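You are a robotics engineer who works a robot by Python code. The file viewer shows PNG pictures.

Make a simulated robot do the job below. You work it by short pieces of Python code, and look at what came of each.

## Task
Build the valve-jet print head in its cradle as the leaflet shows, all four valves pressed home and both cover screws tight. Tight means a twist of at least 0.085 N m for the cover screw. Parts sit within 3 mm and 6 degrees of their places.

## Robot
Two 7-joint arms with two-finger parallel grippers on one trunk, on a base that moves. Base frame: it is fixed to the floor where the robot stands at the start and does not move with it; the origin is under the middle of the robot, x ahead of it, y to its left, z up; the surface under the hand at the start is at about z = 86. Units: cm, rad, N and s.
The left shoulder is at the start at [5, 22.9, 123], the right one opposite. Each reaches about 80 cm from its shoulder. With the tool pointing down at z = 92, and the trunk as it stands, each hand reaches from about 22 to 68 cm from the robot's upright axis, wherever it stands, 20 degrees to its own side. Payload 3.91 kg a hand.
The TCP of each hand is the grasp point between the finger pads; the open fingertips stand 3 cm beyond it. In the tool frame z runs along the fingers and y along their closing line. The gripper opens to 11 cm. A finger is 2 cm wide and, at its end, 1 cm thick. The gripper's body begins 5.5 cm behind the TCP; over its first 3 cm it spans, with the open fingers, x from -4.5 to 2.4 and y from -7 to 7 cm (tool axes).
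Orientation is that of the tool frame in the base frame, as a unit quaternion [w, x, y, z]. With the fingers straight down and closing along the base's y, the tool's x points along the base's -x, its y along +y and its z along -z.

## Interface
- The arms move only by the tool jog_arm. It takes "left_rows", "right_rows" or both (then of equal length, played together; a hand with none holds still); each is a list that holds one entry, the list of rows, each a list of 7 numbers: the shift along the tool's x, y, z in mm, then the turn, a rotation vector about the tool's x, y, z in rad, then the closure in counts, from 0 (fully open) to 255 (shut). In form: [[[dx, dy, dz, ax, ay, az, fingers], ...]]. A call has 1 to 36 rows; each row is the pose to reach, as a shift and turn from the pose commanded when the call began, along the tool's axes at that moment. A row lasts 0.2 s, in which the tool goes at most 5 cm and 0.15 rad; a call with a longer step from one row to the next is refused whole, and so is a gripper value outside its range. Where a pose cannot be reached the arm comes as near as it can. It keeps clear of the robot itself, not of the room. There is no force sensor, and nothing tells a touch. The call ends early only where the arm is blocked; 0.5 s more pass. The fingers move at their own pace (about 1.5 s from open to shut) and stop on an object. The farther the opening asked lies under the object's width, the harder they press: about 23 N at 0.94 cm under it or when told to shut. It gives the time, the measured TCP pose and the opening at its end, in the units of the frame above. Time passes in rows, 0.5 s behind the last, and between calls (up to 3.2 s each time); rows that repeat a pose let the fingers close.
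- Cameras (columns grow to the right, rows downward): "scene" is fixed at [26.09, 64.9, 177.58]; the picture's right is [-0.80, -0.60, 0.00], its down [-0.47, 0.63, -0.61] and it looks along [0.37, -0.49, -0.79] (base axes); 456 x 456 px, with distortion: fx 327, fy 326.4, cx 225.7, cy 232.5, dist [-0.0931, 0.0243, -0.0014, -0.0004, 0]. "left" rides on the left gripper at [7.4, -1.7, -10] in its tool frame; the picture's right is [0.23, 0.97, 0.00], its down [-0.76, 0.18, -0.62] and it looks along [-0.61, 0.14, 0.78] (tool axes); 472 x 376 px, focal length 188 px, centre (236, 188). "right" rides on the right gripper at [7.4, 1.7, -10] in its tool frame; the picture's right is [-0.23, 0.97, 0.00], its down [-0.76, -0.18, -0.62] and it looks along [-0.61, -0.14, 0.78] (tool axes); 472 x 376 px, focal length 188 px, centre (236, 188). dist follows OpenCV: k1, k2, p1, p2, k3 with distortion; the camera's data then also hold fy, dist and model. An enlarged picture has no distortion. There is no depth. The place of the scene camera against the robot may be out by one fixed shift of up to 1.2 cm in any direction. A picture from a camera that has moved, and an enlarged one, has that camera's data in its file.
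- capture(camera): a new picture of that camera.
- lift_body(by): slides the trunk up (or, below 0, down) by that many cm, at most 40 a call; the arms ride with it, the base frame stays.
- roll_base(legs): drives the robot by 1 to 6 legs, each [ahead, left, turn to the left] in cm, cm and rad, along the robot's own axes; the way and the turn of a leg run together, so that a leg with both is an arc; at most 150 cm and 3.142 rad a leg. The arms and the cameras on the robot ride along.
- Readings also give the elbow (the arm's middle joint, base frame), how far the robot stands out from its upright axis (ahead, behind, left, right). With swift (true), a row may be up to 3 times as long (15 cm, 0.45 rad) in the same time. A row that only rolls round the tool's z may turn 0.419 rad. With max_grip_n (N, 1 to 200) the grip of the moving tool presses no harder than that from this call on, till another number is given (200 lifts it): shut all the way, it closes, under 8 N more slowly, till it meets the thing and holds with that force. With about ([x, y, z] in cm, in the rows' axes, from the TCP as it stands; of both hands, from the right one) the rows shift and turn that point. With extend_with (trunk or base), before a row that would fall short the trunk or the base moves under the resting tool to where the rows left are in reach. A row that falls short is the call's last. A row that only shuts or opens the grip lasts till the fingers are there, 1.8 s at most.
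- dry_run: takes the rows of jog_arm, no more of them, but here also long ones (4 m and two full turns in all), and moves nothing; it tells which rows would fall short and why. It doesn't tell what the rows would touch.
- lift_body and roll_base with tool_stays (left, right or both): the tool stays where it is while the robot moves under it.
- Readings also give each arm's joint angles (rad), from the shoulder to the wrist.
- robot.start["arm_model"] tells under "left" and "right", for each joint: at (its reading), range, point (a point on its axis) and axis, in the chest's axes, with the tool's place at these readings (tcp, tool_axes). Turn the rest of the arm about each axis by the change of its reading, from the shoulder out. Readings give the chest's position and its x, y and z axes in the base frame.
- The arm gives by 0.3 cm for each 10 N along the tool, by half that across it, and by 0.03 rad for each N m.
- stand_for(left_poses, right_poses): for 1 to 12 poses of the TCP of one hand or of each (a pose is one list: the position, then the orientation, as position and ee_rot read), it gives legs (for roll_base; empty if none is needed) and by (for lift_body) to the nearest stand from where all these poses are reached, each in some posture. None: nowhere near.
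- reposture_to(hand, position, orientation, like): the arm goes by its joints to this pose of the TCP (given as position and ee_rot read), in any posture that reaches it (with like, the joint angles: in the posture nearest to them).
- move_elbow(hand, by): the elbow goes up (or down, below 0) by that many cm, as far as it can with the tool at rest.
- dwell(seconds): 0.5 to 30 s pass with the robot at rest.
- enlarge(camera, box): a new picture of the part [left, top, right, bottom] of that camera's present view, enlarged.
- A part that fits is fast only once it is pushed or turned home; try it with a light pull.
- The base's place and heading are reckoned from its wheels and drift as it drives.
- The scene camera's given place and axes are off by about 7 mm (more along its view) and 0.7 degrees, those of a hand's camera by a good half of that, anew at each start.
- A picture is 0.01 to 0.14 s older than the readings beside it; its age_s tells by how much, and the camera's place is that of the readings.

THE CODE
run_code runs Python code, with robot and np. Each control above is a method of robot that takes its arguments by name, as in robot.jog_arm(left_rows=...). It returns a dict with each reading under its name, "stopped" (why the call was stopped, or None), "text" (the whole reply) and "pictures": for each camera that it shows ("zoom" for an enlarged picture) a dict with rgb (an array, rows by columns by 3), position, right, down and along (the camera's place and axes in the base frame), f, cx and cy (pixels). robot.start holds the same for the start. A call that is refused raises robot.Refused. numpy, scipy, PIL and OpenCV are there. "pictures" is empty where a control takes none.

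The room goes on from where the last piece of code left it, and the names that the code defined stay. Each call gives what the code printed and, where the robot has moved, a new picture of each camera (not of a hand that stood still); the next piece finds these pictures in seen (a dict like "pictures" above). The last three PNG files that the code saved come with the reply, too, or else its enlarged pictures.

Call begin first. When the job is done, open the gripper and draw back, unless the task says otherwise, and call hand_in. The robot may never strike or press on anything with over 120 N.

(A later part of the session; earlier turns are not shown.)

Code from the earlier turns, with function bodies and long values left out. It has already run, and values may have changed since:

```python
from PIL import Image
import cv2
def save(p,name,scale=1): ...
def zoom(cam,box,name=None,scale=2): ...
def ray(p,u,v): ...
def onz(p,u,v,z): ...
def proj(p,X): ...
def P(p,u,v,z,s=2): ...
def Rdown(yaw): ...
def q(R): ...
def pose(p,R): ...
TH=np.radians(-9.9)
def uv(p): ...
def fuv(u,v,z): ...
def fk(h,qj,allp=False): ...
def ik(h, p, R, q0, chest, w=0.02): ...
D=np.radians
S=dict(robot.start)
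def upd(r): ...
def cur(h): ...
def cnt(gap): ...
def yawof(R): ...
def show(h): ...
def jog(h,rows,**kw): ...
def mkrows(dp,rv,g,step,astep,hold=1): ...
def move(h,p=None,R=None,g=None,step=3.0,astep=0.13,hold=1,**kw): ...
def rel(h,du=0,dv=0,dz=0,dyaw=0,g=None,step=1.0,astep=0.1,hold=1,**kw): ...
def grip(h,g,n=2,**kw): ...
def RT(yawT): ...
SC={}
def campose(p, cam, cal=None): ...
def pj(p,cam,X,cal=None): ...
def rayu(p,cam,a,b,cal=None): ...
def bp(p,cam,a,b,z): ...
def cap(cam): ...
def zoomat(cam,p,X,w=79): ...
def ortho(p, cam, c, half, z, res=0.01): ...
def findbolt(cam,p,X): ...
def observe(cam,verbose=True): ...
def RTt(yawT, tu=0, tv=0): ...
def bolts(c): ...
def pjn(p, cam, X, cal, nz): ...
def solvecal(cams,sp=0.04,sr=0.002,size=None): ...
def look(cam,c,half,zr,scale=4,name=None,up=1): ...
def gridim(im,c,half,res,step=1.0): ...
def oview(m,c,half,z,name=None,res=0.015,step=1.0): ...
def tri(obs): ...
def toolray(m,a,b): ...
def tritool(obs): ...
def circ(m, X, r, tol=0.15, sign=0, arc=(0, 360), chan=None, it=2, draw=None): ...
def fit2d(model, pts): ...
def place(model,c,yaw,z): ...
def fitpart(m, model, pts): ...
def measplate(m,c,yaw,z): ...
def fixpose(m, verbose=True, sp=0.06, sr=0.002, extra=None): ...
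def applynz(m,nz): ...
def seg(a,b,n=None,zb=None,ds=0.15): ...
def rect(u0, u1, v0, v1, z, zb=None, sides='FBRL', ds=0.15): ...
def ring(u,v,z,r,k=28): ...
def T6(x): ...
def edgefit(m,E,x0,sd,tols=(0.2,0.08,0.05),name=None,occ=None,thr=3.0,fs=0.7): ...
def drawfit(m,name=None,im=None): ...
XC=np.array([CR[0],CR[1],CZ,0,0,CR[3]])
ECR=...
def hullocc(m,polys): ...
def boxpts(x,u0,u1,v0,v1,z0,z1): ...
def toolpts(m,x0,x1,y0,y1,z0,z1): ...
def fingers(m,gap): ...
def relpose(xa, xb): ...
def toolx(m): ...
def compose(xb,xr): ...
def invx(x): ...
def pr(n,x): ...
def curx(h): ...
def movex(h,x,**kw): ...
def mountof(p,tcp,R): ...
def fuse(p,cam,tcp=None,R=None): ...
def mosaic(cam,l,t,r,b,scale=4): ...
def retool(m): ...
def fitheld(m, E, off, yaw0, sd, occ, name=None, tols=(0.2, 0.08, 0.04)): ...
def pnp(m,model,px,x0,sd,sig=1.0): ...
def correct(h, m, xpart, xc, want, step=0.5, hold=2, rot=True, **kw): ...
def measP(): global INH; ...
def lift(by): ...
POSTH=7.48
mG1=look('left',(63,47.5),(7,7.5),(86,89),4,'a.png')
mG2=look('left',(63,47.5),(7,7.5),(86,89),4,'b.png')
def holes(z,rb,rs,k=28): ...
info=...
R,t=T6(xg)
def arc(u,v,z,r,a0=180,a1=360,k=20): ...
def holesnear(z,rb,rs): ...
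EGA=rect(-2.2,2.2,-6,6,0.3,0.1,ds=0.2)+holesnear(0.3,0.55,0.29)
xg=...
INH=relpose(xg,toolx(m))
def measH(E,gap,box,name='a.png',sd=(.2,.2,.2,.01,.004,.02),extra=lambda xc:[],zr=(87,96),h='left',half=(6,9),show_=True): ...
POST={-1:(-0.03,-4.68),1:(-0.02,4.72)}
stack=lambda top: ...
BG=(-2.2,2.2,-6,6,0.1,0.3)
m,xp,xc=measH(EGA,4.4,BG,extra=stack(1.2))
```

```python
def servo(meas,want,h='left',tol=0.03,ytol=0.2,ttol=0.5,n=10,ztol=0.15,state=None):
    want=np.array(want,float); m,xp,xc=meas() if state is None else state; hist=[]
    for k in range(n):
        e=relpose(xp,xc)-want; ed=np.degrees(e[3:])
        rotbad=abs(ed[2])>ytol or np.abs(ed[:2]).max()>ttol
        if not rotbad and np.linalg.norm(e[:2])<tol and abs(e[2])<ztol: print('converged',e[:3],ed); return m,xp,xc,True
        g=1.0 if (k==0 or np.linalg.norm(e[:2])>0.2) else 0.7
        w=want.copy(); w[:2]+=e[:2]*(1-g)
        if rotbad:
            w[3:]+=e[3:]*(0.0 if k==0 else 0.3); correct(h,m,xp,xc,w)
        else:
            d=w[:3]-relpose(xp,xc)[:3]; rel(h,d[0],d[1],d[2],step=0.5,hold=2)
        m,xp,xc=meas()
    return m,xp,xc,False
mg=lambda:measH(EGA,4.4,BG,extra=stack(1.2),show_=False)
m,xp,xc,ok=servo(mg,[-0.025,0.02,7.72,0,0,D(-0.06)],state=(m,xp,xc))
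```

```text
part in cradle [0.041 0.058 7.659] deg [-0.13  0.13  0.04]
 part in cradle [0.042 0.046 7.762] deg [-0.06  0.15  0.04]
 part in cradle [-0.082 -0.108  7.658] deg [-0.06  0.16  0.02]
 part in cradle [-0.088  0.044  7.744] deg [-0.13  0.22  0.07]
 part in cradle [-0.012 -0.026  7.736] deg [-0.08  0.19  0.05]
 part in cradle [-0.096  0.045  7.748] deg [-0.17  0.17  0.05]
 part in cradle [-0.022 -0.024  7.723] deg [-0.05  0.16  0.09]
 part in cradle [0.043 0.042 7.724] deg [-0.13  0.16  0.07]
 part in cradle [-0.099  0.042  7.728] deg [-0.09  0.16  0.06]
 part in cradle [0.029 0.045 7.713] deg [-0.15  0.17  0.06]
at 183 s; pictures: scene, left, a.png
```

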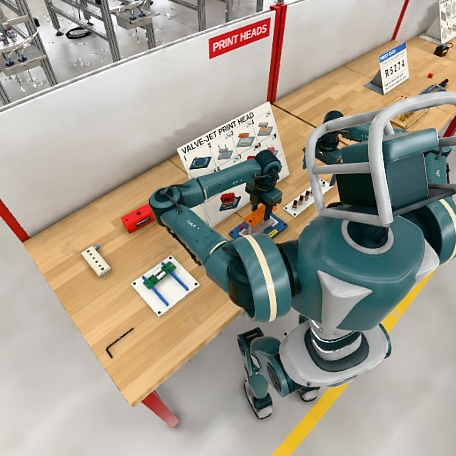

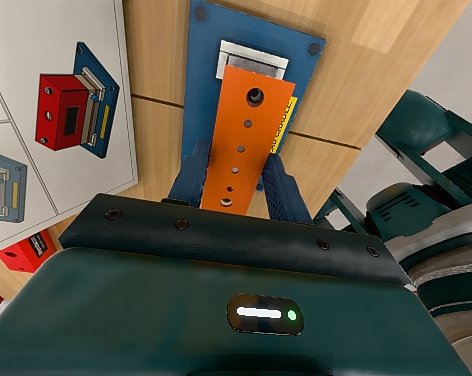

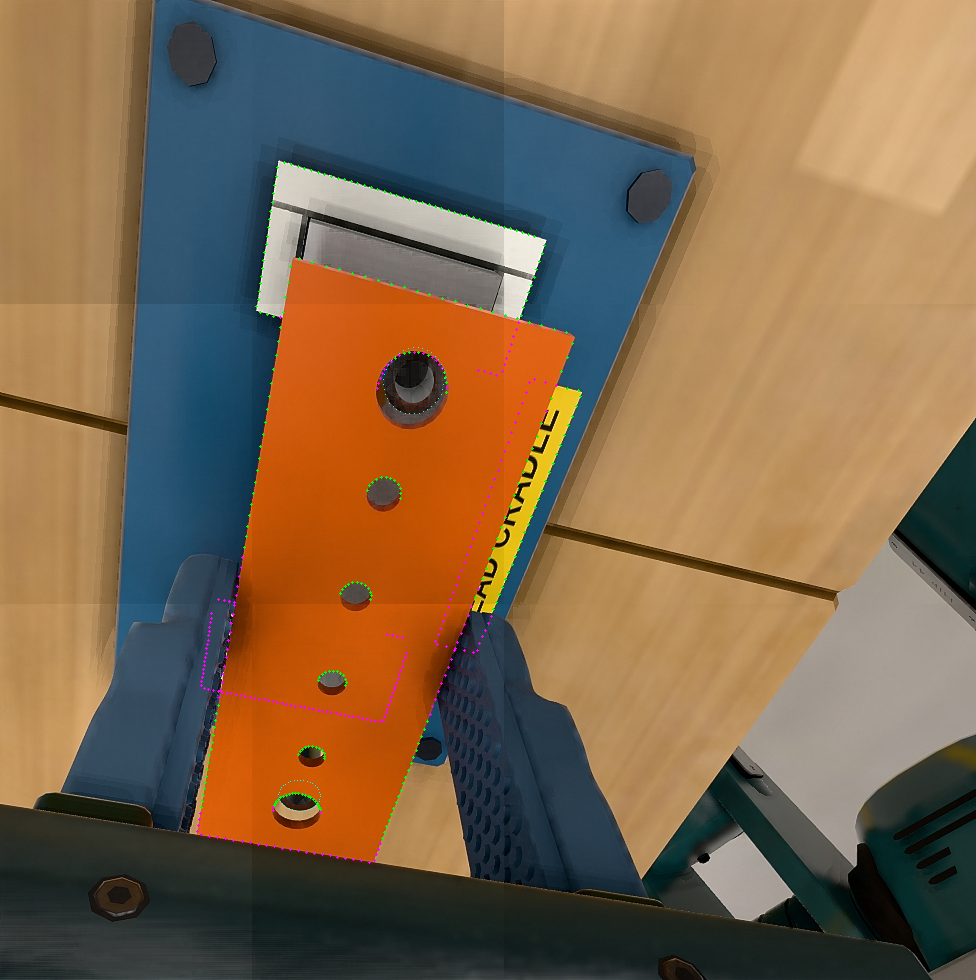

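```python
want=np.array([-0.025,0.02,7.6,0,0,D(-0.06)])
rng=np.random.default_rng(1)
def servo2(meas,want,state,h='left',tol=0.04,n=12,zj=0.06,gain=0.5):
    m,xp,xc=state
    for k in range(n):
        e=relpose(xp,xc)-want
        if np.linalg.norm(e[:2])<tol and abs(e[2])<0.15: print('converged',e[:3]); return m,xp,xc,True
        g=1.0 if np.linalg.norm(e[:2])>0.15 else gain
        rel(h,-e[0]*g,-e[1]*g,-e[2]*0.8+rng.uniform(-zj,zj),step=0.5,hold=2); m,xp,xc=meas()
    return m,xp,xc,False
m,xp,xc,ok=servo2(mg,want,(m,xp,xc))
if ok:
    lift(-0.55); m,xp,xc=measH(EGA,4.4,BG,extra=stack(1.2),sd=(.2,.2,.2,.03,.01,.02)); show('left')
```

```text
part in cradle [-0.017 -0.02   7.598] deg [-0.18  0.18  0.06]
 part in cradle [-0.032 -0.026  7.599] deg [-0.18  0.19  0.07]
 part in cradle [0.033 0.048 7.701] deg [-0.16  0.2   0.06]
 part in cradle [0.029 0.05  7.703] deg [-0.14  0.14  0.06]
 part in cradle [-0.027 -0.028  7.488] deg [-0.11  0.17  0.07]
 part in cradle [-0.038 -0.035  7.589] deg [-0.05  0.18  0.06]
 part in cradle [0.033 0.043 7.59 ] deg [-0.1   0.16  0.04]
 part in cradle [-0.108  0.041  7.586] deg [-0.08  0.1   0.06]
 part in cradle [-0.037 -0.031  7.573] deg [-0.13  0.14  0.06]
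 part in cradle [0.033 0.042 7.568] deg [-0.1   0.17  0.05]
 part in cradle [0.036 0.047 7.566] deg [-0.11  0.19  0.05]
 part in cradle [-0.106  0.042  7.655] deg [-0.09  0.17  0.07]
at 191 s; pictures: scene, a.png
```

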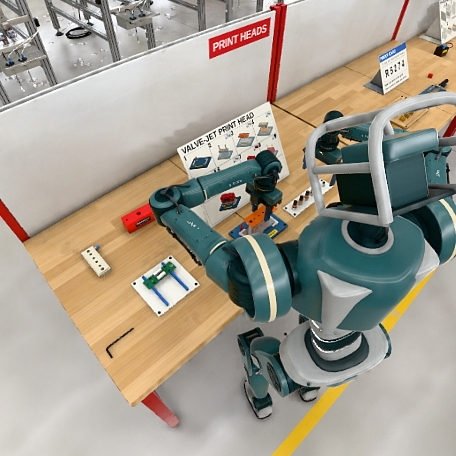

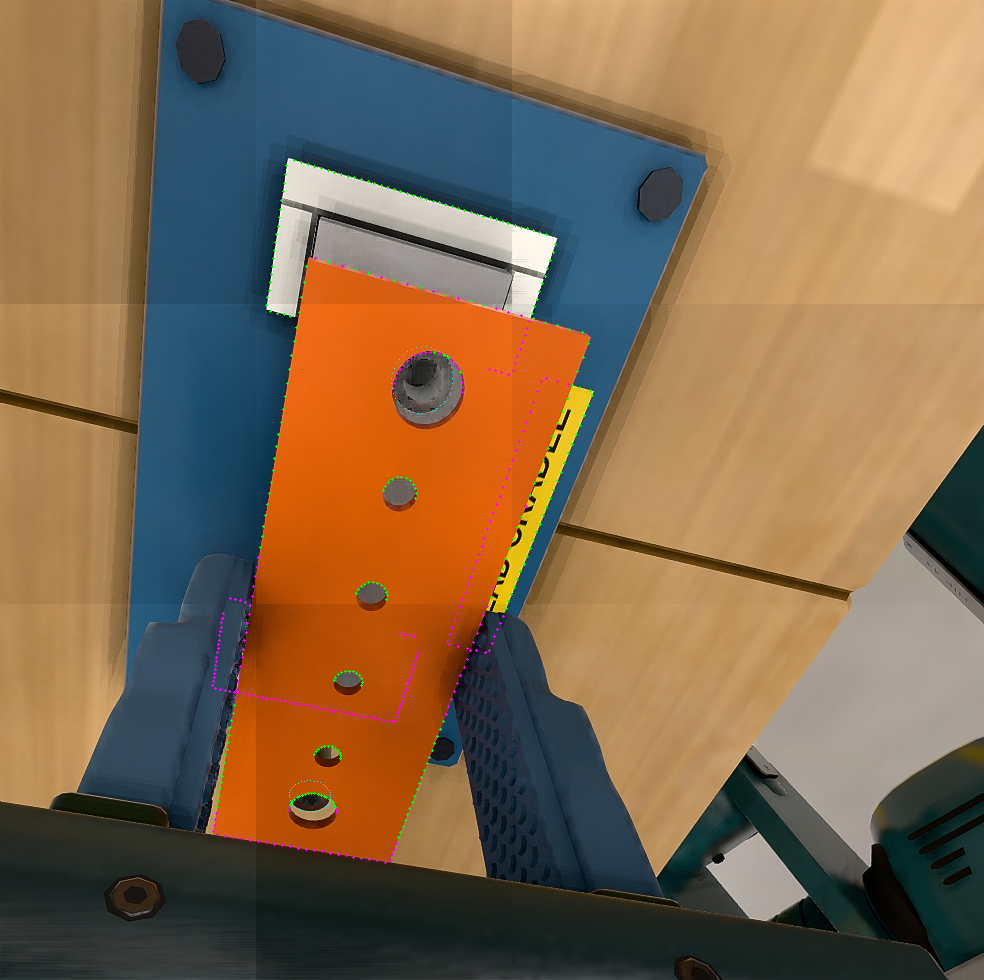

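```python
want=np.array([-0.03,-0.02,7.6,0,0,D(-0.06)])
m,xp,xc,ok=servo2(mg,want,(m,xp,xc),tol=0.03,gain=0.7)
if ok:
    rel('left',0,0,-0.3,step=0.1,hold=2); m,xp,xc=measH(EGA,4.4,BG,extra=stack(1.2),sd=(.2,.2,.2,.03,.01,.02)); show('left')
    rel('left',0,0,-0.3,step=0.1,hold=2); m,xp,xc=measH(EGA,4.4,BG,extra=stack(1.2),sd=(.2,.2,.2,.03,.01,.02)); show('left')
```

```text
part in cradle [-0.032 -0.023  7.554] deg [-0.19  0.14  0.05]
converged [-0.002 -0.003 -0.046]
[(199, 172, 0.31), (99, 98, 0.25)]
 slip [ 0.002 -0.008  0.029] deg [0.27 0.04 0.06]
 cr-XC [-0.049 -0.076  0.018] deg [0.02 0.02 0.11]
 part in cradle [-0.074  0.031  7.392] deg [0.85 0.2  0.23]
left t 193.1 uvz [58.223 11.248 97.31 ] yawT 90.24 zdir [ 0.     0.013 -1.   ] gap 4.36 q [ 1.422  0.438 -1.466  1.904 -1.681  1.667  0.333] chest z 118.23
[(200, 173, 0.35), (99, 98, 0.29)]
 slip [-0.     0.002  0.032] deg [2.69 0.29 0.17]
 cr-XC [-0.064 -0.039  0.069] deg [0.02 0.03 0.1 ]
 part in cradle [-0.068  0.033  7.149] deg [3.2  0.35 0.24]
left t 194.4 uvz [58.198 11.274 97.06 ] yawT 90.08 zdir [ 0.002  0.012 -1.   ] gap 4.37 q [ 1.417  0.44  -1.47   1.908 -1.689  1.662  0.333] chest z 118.23
at 194 s; pictures: scene, left, a.png
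```

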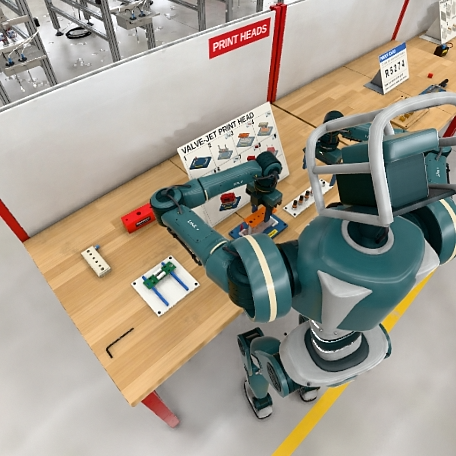

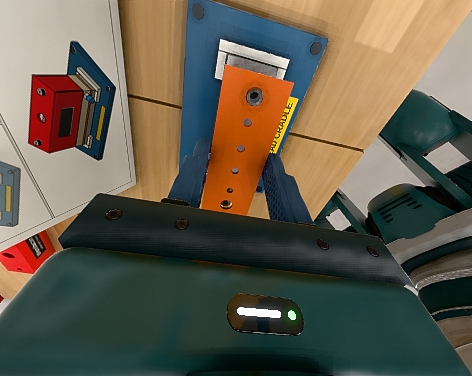

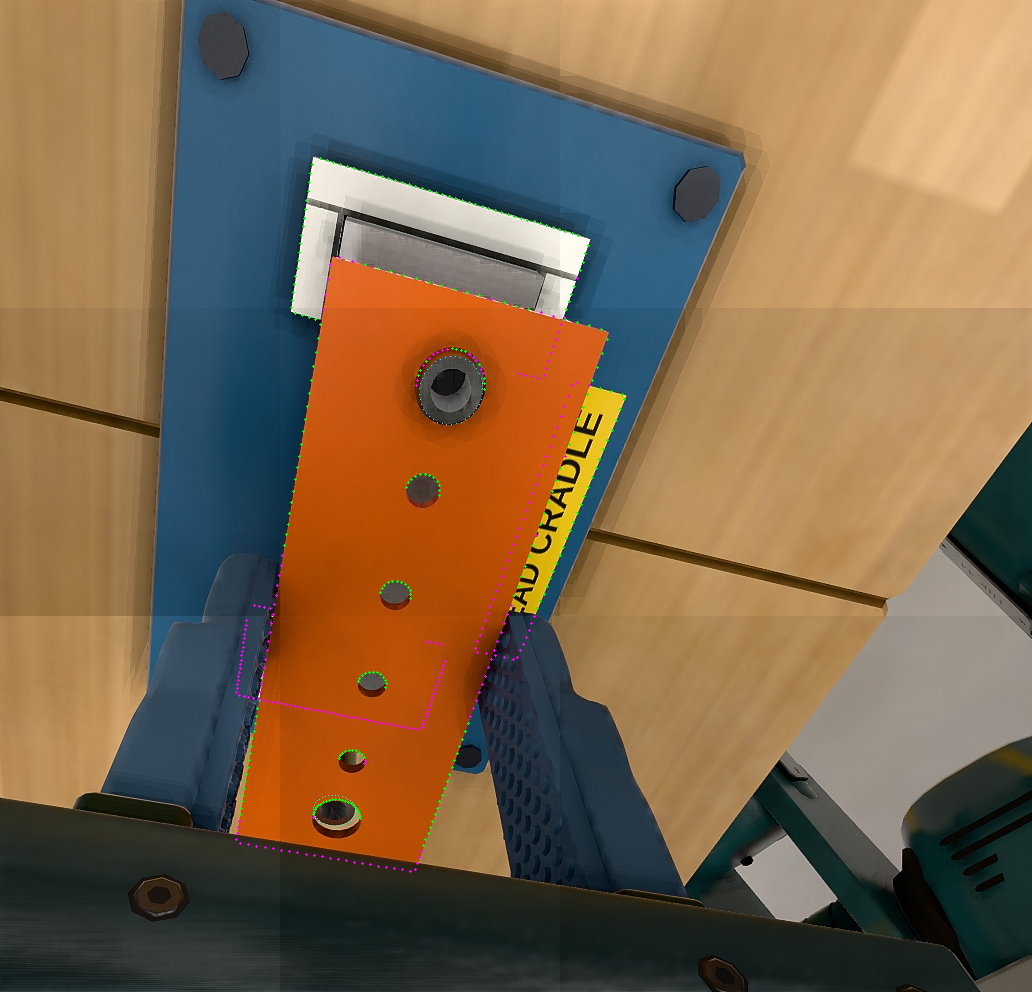

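```python
INH=relpose(xp,toolx(m))
rel('left',0.08,0.03,0,step=0.02,hold=2); m,xp,xc=measH(EGA,4.4,BG,extra=stack(1.2),sd=(.2,.2,.2,.03,.01,.02)); show('left')
```

```text
[(200, 173, 0.34), (98, 97, 0.29)]
 slip [-0.002  0.016 -0.017] deg [1.18 0.13 0.07]
 cr-XC [-0.036 -0.067  0.081] deg [0.02 0.03 0.11]
 part in cradle [0.08  0.058 6.906] deg [4.21 0.63 0.3 ]
left t 196.1 uvz [58.435 11.254 96.92 ] yawT 90.08 zdir [-0.001  0.008 -1.   ] gap 4.36 q [ 1.414  0.445 -1.471  1.906 -1.695  1.653  0.328] chest z 118.22
at 196 s; pictures: scene, a.png
```

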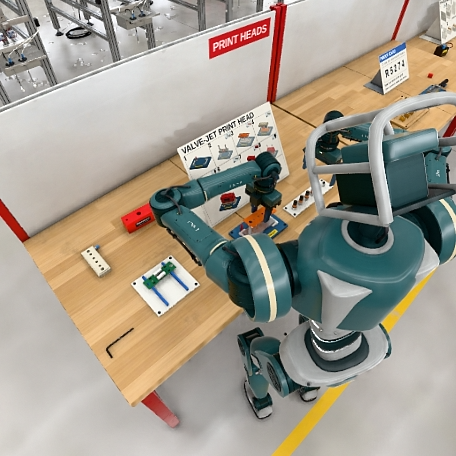

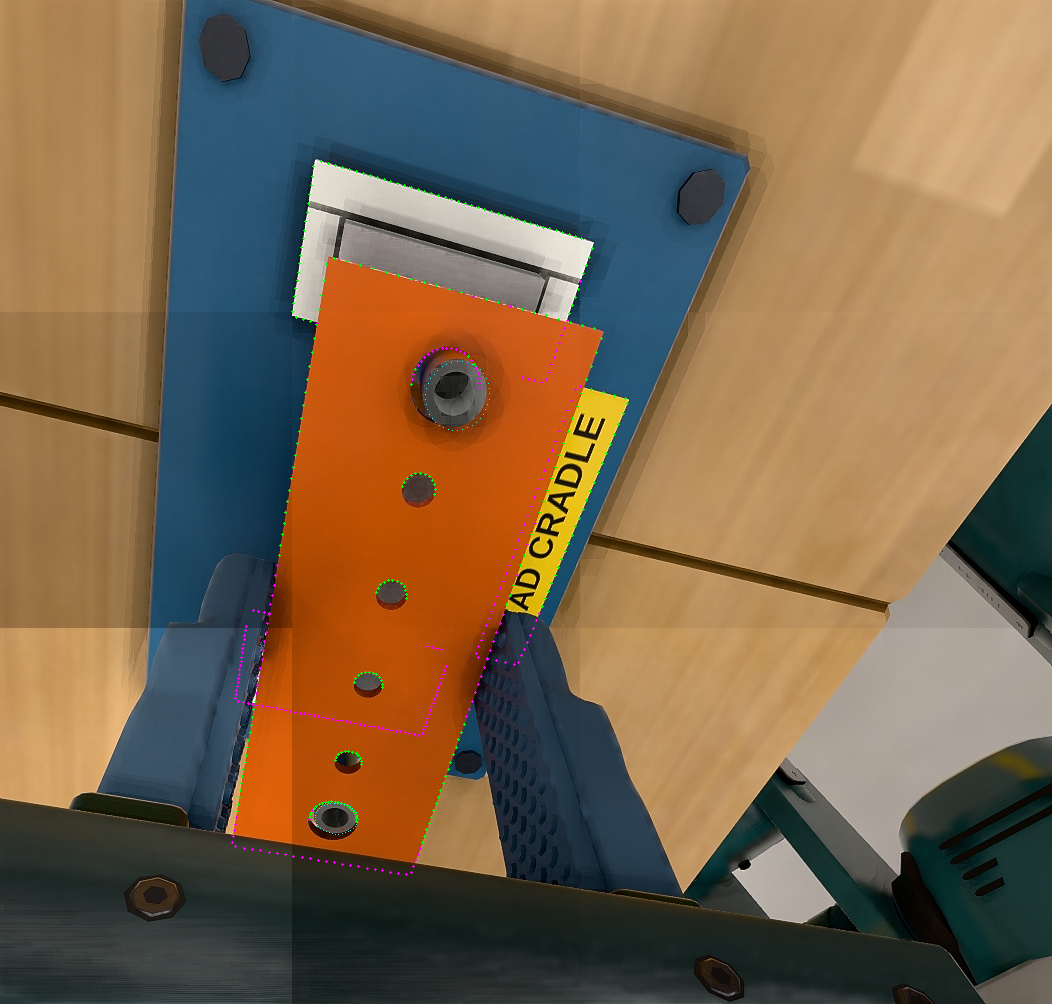

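```python
INH=relpose(xp,toolx(m))
zoom('left',[205,180,250,216],'b.png',2)
correct('left',m,xp,xc,[0.02,0.03,6.7,D(2.0),D(0.3),D(0.1)],step=0.06)
m,xp,xc=measH(EGA,4.4,BG,extra=stack(1.2),sd=(.2,.2,.2,.03,.01,.02)); show('left')
```

```text
[(200, 171, 0.35), (96, 96, 0.2)]
 slip [-0.    -0.001  0.003] deg [ 0.08  0.22 -0.03]
 cr-XC [-0.014 -0.146  0.046] deg [0.01 0.02 0.08]
 part in cradle [-0.068  0.035  6.773] deg [2.35 0.32 0.31]
left t 198.2 uvz [58.223 11.309 96.73 ] yawT 90.08 zdir [ 0.009 -0.026 -1.   ] gap 4.36 q [ 1.405  0.463 -1.468  1.936 -1.717  1.628  0.337] chest z 118.23
at 198 s; pictures: scene, b.png, a.png
```

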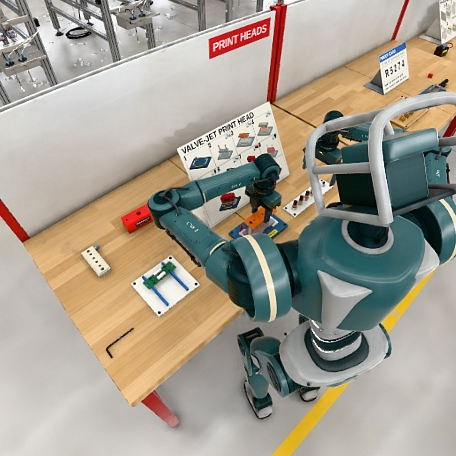

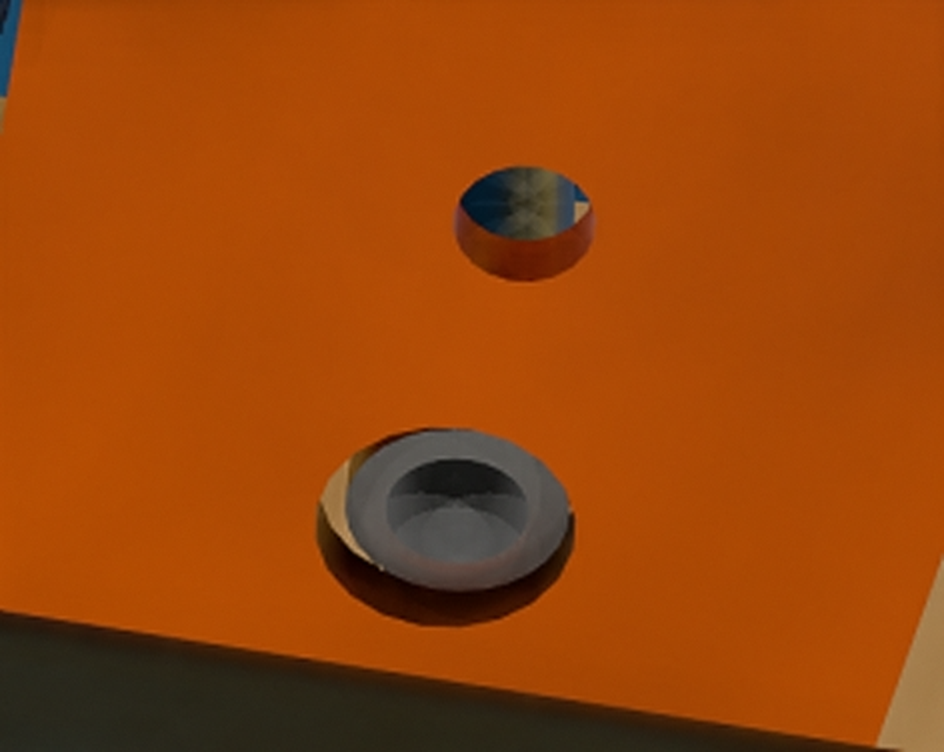

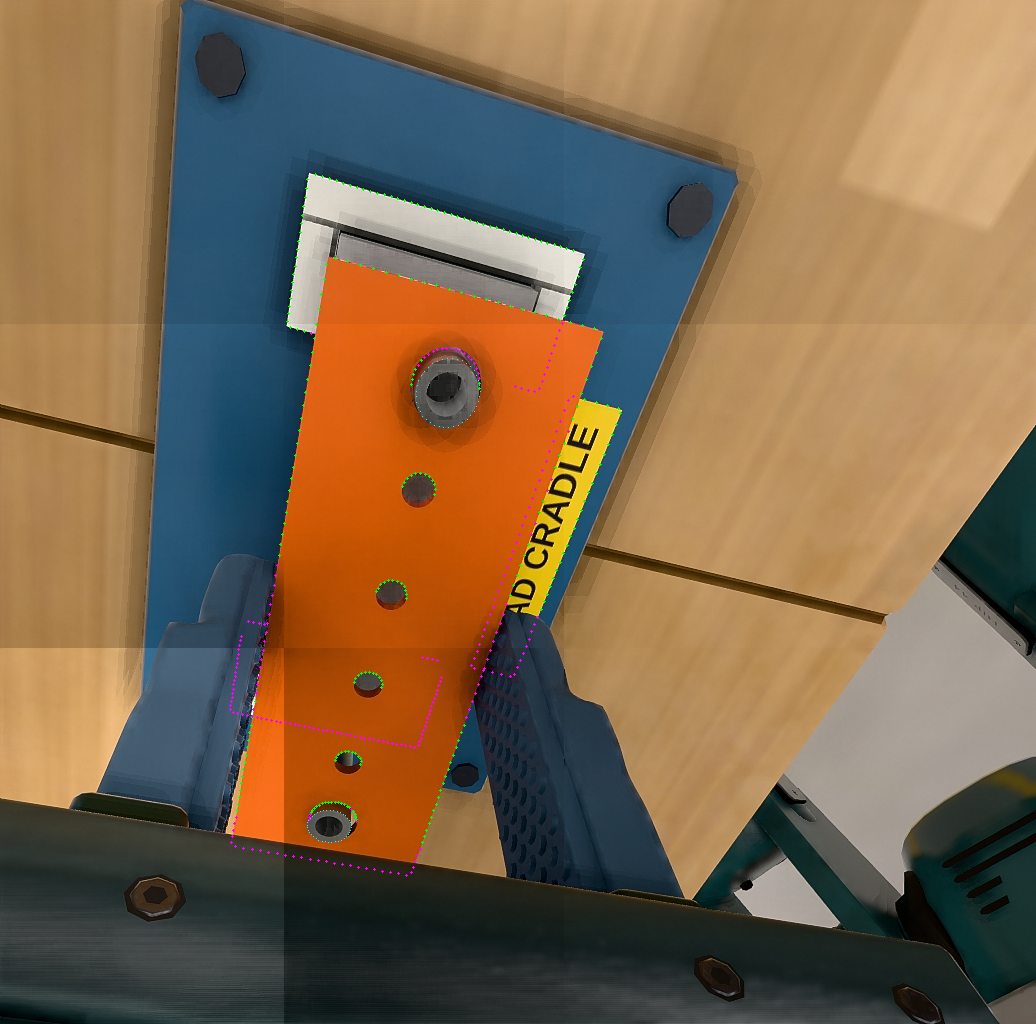

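```python
for zt in(6.0,4.0,2.3,1.6):
    INH=relpose(xp,toolx(m))
    correct('left',m,xp,xc,[-0.01,0.02,zt,D(0.3),0,0],step=0.3)
    m,xp,xc=measH(EGA,4.4,BG,extra=stack(1.2),sd=(.2,.2,.2,.03,.01,.02),show_=False); show('left')
    if abs(relpose(xp,xc)[2]-zt)>0.3: print('hold'); break
```

```text
part in cradle [0.011 0.05  6.01 ] deg [-0.24  0.2  -0.07]
left t 199.5 uvz [58.338 11.461 96.11 ] yawT 89.65 zdir [ 0.012 -0.073 -0.997] gap 4.36 q [ 1.381  0.494 -1.47   1.965 -1.756  1.581  0.326] chest z 118.23
 part in cradle [-0.003  0.051  3.965] deg [-0.1  -0.06  0.04]
left t 201.8 uvz [58.349 11.402 93.97 ] yawT 89.64 zdir [ 0.015 -0.065 -0.998] gap 4.36 q [ 1.349  0.49  -1.501  1.955 -1.803  1.555  0.326] chest z 118.23
 part in cradle [0.    0.047 2.382] deg [ 0.68 -0.27  0.04]
left t 203.9 uvz [58.263 11.427 92.24 ] yawT 89.65 zdir [ 0.016 -0.053 -0.998] gap 4.36 q [ 1.325  0.482 -1.525  1.936 -1.831  1.539  0.319] chest z 118.23
 part in cradle [-0.008  0.046  1.609] deg [0.41 0.09 0.03]
left t 205.2 uvz [58.262 11.488 91.56 ] yawT 89.81 zdir [ 0.012 -0.057 -0.998] gap 4.36 q [ 1.309  0.485 -1.532  1.93  -1.845  1.522  0.312] chest z 118.23
at 205 s; pictures: scene, left, a.png
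```

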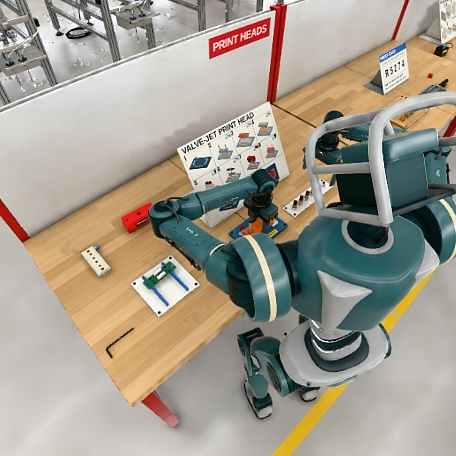

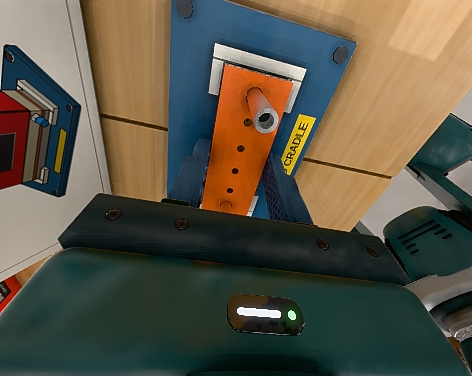

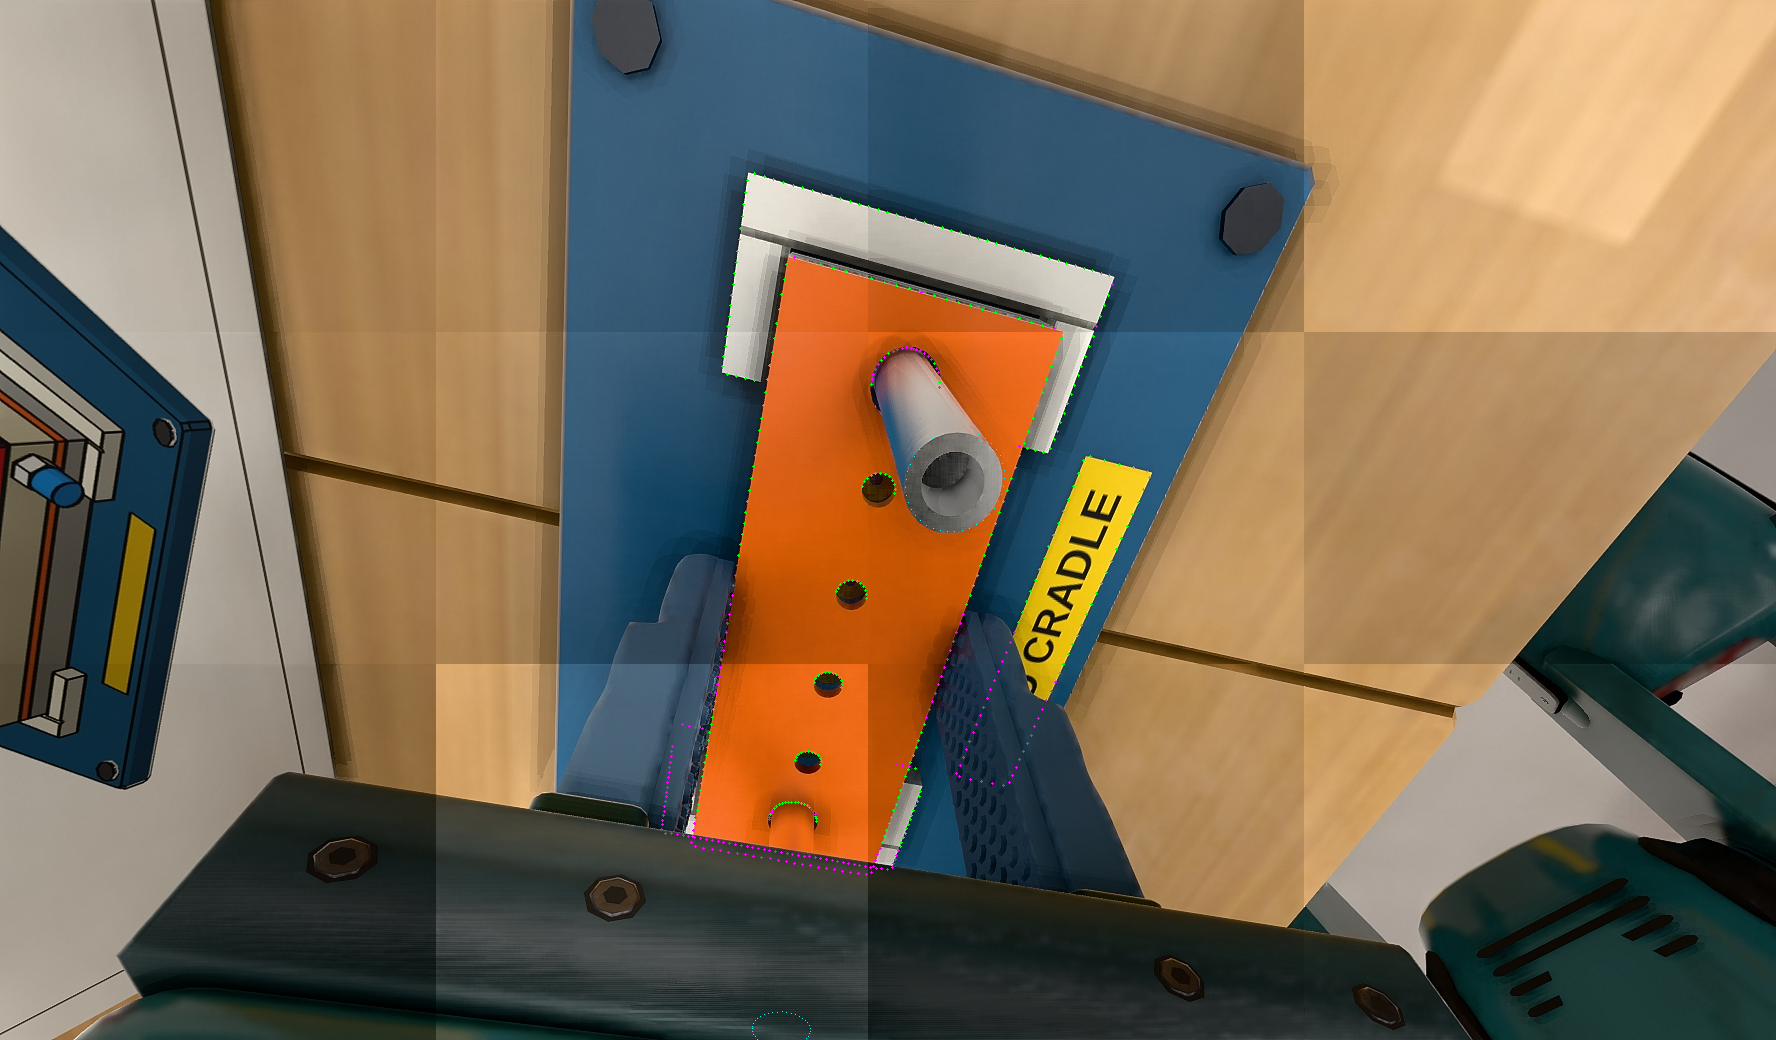

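```python
rel('left',0,0,-0.15,step=0.2)
grip('left',cnt(6.2),n=3,max_grip_n=200)
rel('left',0,0,8,step=1.5); move('left',fuv(58.3,12,100),RT(90),hold=2)
def checkstack(E,z0,top,name='a.png',h='left',extra=[]):
    m=look(h,(58.3,11.3),(6,9),(87,91),4); gap=S[h+'_finger_gap']
    po=[boxpts(XC,-.5,.5,-5.2,-4.2,top,7.5),boxpts(XC,-.5,.5,4.2,5.2,top,7.5)]
    xc,i2=edgefit(m,ECR,XC,[.1,.1,.1,.0015,.0015,.005],occ=hullocc(m,fingers(m,gap)+po+[boxpts(XC,-2.25,2.25,-6.05,6.05,0,top)]+extra)); im=drawfit(m)
    xp,i1=edgefit(m,E,compose(xc,[0,0,z0,0,0,0]),[.2,.2,.2,.01,.003,.02],tols=(0.12,0.06,0.04),occ=hullocc(m,fingers(m,gap)+po)); drawfit(m,name,im)
    print([(i['ok'],i['inl'],i['rms']) for i in(i1,i2)]); pr('cr-XC',xc-XC); pr('part in cradle',relpose(xp,xc))
    R,t=T6(xc)
    for sv in(-1,1):
        f=circ(m,R@np.array([0,4.7*sv,POSTH])+t,0.315,0.1)
        if f: print('post',sv,R.T@(f[0]-t),f[1:])
    return m,xp,xc
m,xp,xc=checkstack(EGA,1.1,1.4)
move('left',fuv(58.3,12,104),RT(90),g=0)
move('left',fuv(70,45,104),RT(120))
move('left',fuv(83,60,100),RT(180),hold=2); show('left')
mM1=look('left',(85.8,60.3),(7.5,5),(86,89),4,'b.png')
move('left',fuv(82,61,100),RT(100),hold=2); show('left')
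mM2=look('left',(85.8,60.3),(7.5,5),(86,89),4,'c.png')
```

```text
[(204, 193, 0.28), (230, 230, 0.28)]
cr-XC [-0.041  0.017  0.005] deg [-0.05  0.06  0.06]
part in cradle [0.032 0.014 1.28 ] deg [-0.08 -0.03  0.04]
post -1 [-0.031 -4.668  7.48 ] (np.float64(0.31577654049266396), np.float64(0.8055555555555556))
post 1 [-0.039  4.744  7.48 ] (np.float64(0.31399701678725817), np.float64(1.0))
left t 216.9 uvz [ 82.958  60.007 100.12 ] yawT 179.92 zdir [-0.004  0.004 -1.   ] gap 10.99 q [ 1.286  1.438 -1.204  1.307 -1.632  1.646  0.305] chest z 118.23
left t 220.1 uvz [ 81.873  60.934 100.02 ] yawT 100.06 zdir [ 0.007  0.003 -1.   ] gap 10.99 q [ 1.229  1.487 -1.168  1.346 -1.616  1.62  -1.096] chest z 118.23
at 220 s; pictures: scene, left, a.png, b.png, c.png
```

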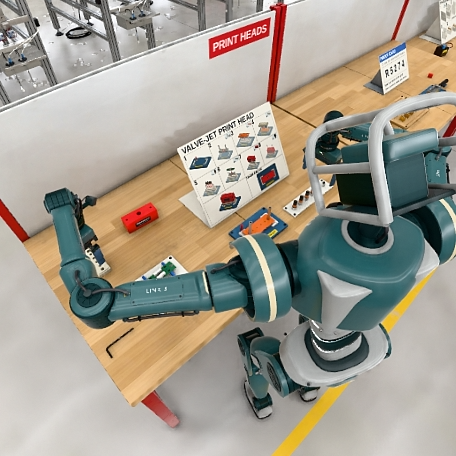

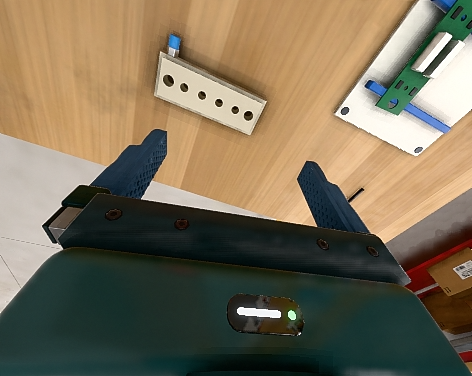

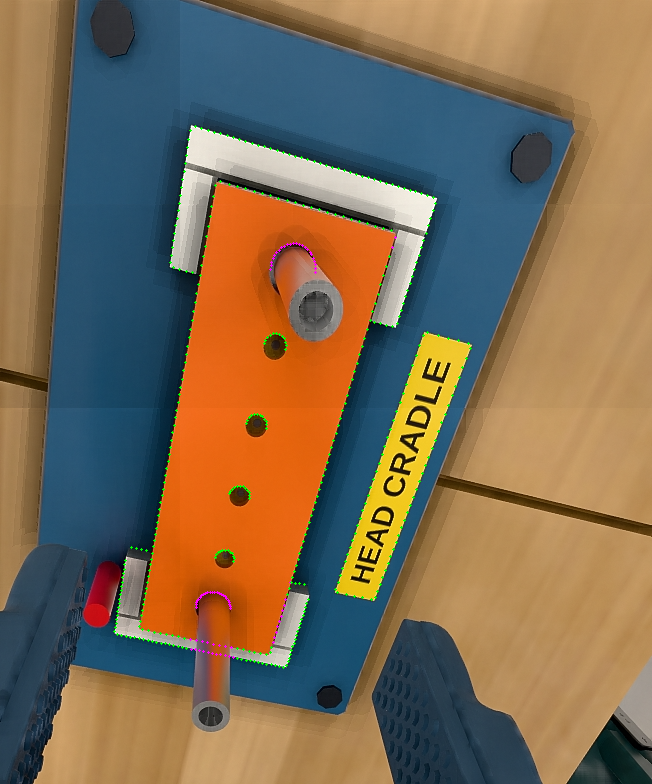

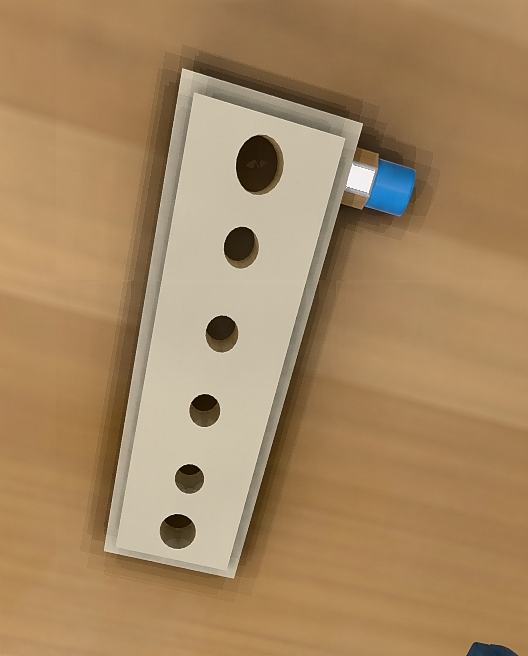

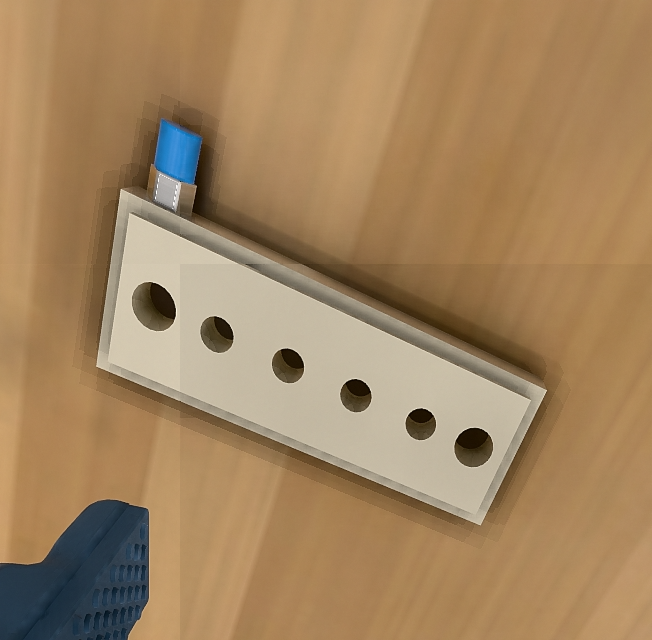

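```python
pts={'h1':((259.5,164.5),(154,306)),'s1':((241,247.5),(217,334.5)),'s2':((222,334),(288,366)),'s3':((204.5,410.5),(356,396)),'s4':((189,479),(420.5,424)),'h2':((177.5,531.5),(473.5,447.5)),
'top_a':((194,93),(109,360)),'top_b':((344,139),(130,213)),'top_c':((226,569),(531,399)),'top_d':((117,547),(475,513)),'low_a':((183,69),(97,365)),'low_b':((362,124),(121,189)),'low_c':((234,577),(546,391)),'low_d':((105,550),(481,524))}
T={}
for k,(a,b) in pts.items(): T[k],e=tri([(mM1,*a),(mM2,*b)]); print(k,T[k],e)
oview(mM1,(85.8,60.3),(7,4.5),T['s2'][2],'a.png'); oview(mM2,(85.8,60.3),(7,4.5),T['s2'][2],'b.png')
for k,r_ in(('h1',.56),('s1',.42),('s2',.42),('s3',.42),('s4',.42),('h2',.56)): print(k,circ(mM2,np.r_[T[k][:2],T['s2'][2]],r_,0.15))
```

```text
h1 [90.343 60.218 87.537] 0.04
s1 [88.621 60.213 87.571] 0.046
s2 [86.605 60.198 87.587] 0.053
s3 [84.582 60.196 87.548] 0.056
s4 [82.566 60.184 87.53 ] 0.046
h2 [80.851 60.172 87.533] 0.055
top_a [91.254 62.062 87.522] 0.039
top_b [91.271 58.388 87.557] 0.026
top_c [79.888 58.311 87.371] 0.056
top_d [79.939 61.963 87.611] 0.046
low_a [91.61  62.408 87.298] 0.04
low_b [91.641 58.026 87.279] 0.028
low_c [79.578 57.962 87.215] 0.079
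low_d [79.531 62.347 87.191] 0.073
h1 (array([90.295, 60.253, 87.587]), np.float64(0.5766290684207845), np.float64(1.0))
s1 (array([88.58 , 60.243, 87.587]), np.float64(0.44551616160187746), np.float64(1.0))
s2 (array([86.559, 60.231, 87.587]), np.float64(0.4459706525524343), np.float64(1.0))
s3 (array([84.54 , 60.219, 87.587]), np.float64(0.4453067480580967), np.float64(1.0))
s4 (array([82.52 , 60.207, 87.587]), np.float64(0.4444588202660311), np.float64(1.0))
h2 (array([80.805, 60.196, 87.587]), np.float64(0.5748241504849642), np.float64(1.0))
at 220 s; pictures: a.png, b.png
```

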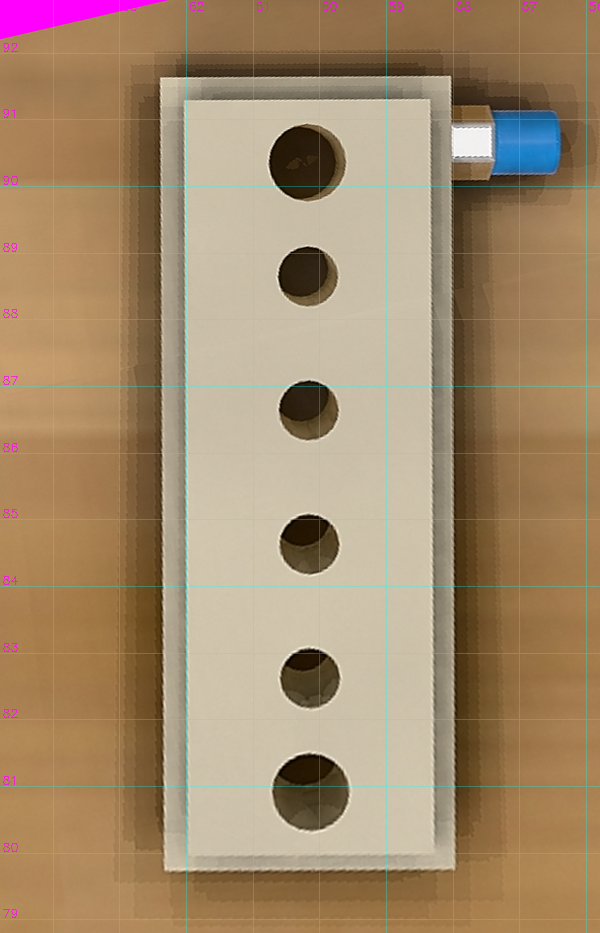

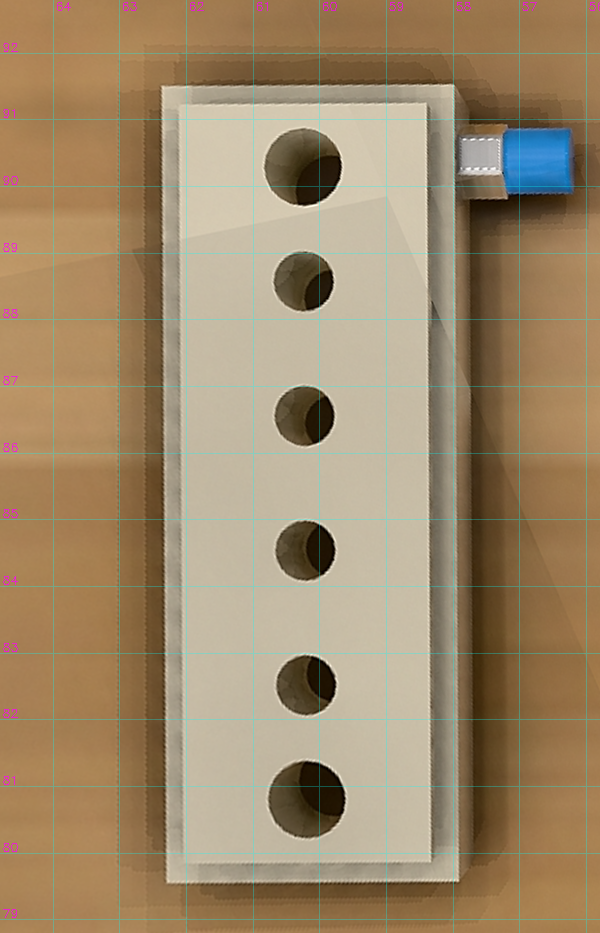

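```python
EMA=rect(-2.2,2.2,-6,6,1.5,0,'BRL',ds=0.2)+seg([-2.2,-4,1.5],[-2.2,6,1.5],[-1,0,0],0,0.2)+rect(-1.83,1.83,-5.63,5.63,1.8,None,ds=0.3)+holes(1.8,0.57,0.44)
for mm in(mM1,mM2):
    xg,info=edgefit(mm,EMA,[85.57,60.2,86.0,0,0,D(90.3)],[.2,.2,.2,.002,.002,.02],tols=(0.12,0.05,0.03),name='a.png'); pr('g',xg); print(info)
move('left',fuv(84.5,60.2,98),RT(180.3),g=cnt(6.4))
move('left',fuv(85.57,60.2,91.8),RT(180.3),step=1.5,hold=2); show('left')
m=look('left',(85.6,60.2),(6.5,4),(86,88),4)
xg,info=edgefit(m,EMA,[85.57,60.2,86.0,0,0,D(90.3)],[.2,.2,.2,.002,.002,.02],tols=(0.15,0.06,0.03),name='b.png',occ=hullocc(m,fingers(m,6.4))); pr('g',xg); print(info,xg[:3]-m['tcp'],yawof(m['R'])-np.degrees(TH))
```

```text
g [85.664 60.173 85.919] deg [-0.02 -0.01 90.3 ]
{'n': 372, 'ok': 372, 'inl': 372, 'rms': 0.17, 'sd': array([0.004, 0.004, 0.013, 0.002, 0.002, 0.001])}
g [85.545 60.172 86.014] deg [ 0.11 -0.13 90.33]
{'n': 372, 'ok': 372, 'inl': 370, 'rms': 0.35, 'sd': array([0.003, 0.005, 0.013, 0.002, 0.002, 0.001])}
left t 225.1 uvz [85.729 60.185 91.93 ] yawT 180.26 zdir [-0.002 -0.    -1.   ] gap 6.36 q [ 1.089  1.312 -1.183  1.105 -1.639  1.447  0.225] chest z 118.46
g [85.395 60.342 85.973] deg [-0.   -0.   87.86]
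{'n': 372, 'ok': 19, 'inl': 14, 'rms': 0.5, 'sd': array([0.04 , 0.018, 0.091, 0.002, 0.002, 0.003])} [-0.313  0.109 -5.951] 180.27696380074457
at 225 s; pictures: scene, left, a.png, b.png
```

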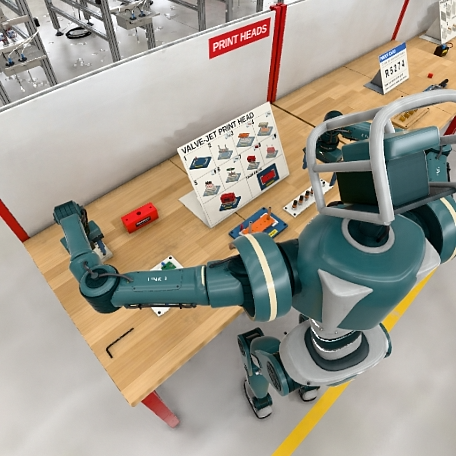

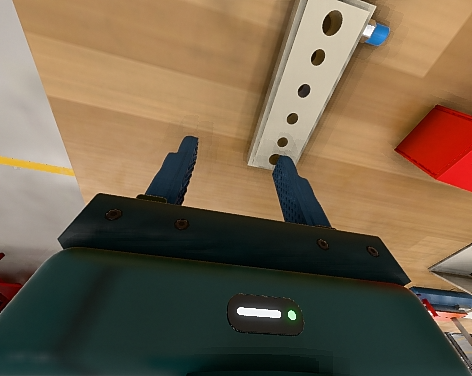

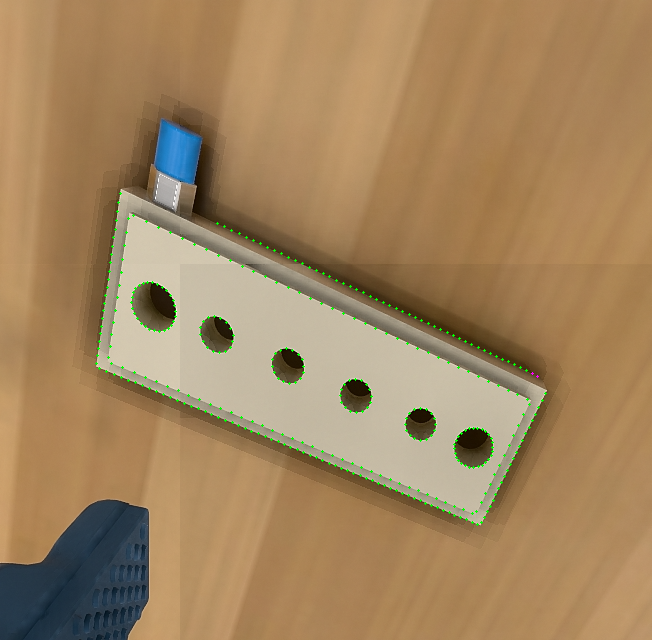

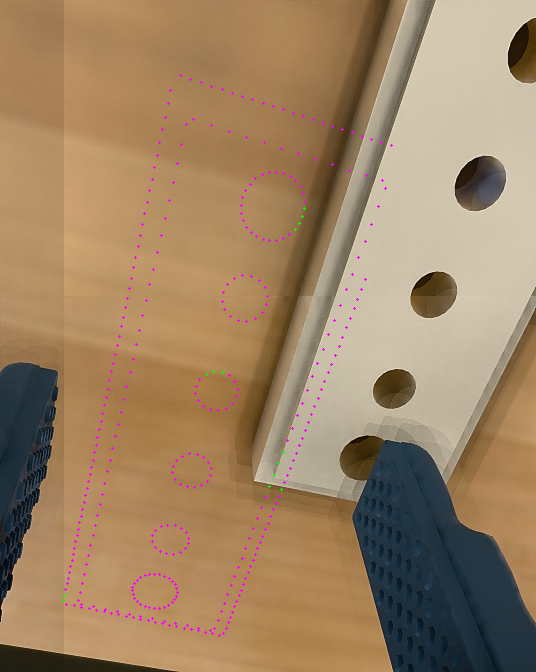

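```python
print(S['text'])
z=zoom('scene',[60,222,136,298],'a.png',2); save(SC['man'],'b.png',2)
p=cap('left'); print({k:v for k,v in p.items() if k!='rgb'}); save(p,'c.png',2)
for a in [(332,23),(318,57),(304,90),(292,118),(283,142),(274,160)]: print(bp(p,'left',*a,87.8))
print('cover corner',bp(p,'left',394,150,86))
for mm in (mM1,mM2): print(mm['position'],mm['tcp'])
```

```text
t: 225.1
left_position: [94.8, 44.55, 91.93]
left_ee_rot: [0.0, 0.996, -0.084, -0.001]
left_finger_gap: 6.36
left_joint angles: [1.089, 1.312, -1.183, 1.105, -1.639, 1.447, 0.225]
left_elbow: [66.26, 54.15, 114.89]
right_position: [52.04, -25.18, 99.88]
right_ee_rot: [-0.004, 0.765, 0.644, -0.001]
right_finger_gap: 11.0
right_joint angles: [1.541, 0.778, -1.52, 1.695, -1.583, 1.606, -1.103]
right_elbow: [22.61, -32.16, 118.07]
left joints allow a turn about the tool's z of: [3.142, -2.793]
trunk travel left (down, up): [-40.2, 10.1]
robot x, y, heading: [24.88, 19.44, -0.62]
stands out: [55.1, 29.5, 68.2, 49.6]
chest position: [24.71, 19.61, 118.46]
chest axes: [[0.8139, -0.581, 0.0], [0.581, 0.8139, 0.0], [-0.0001, 0.0, 1.0]]
{'position': array([102.34,  45.13, 101.91]), 'right': array([ 0.062, -0.998,  0.003]), 'down': array([-0.781, -0.047,  0.623]), 'along': array([-0.622, -0.041, -0.782]), 'f': 188.0, 'cx': 236.0, 'cy': 188.0, 'age_s': 0.033}
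[95.022 56.782 87.8  ]
[93.337 56.764 87.8  ]
[91.367 56.773 87.8  ]
[89.361 56.79  87.8  ]
[87.348 56.703 87.8  ]
[85.552 56.823 87.8  ]
cover corner [88.357 45.22  86.   ]
[ 99.603  45.231 110.135] [ 82.934  60.012 100.155]
[ 92.863  38.6   110.   ] [ 81.924  60.974 100.   ]
at 225 s; pictures: a.png, b.png, c.png
```

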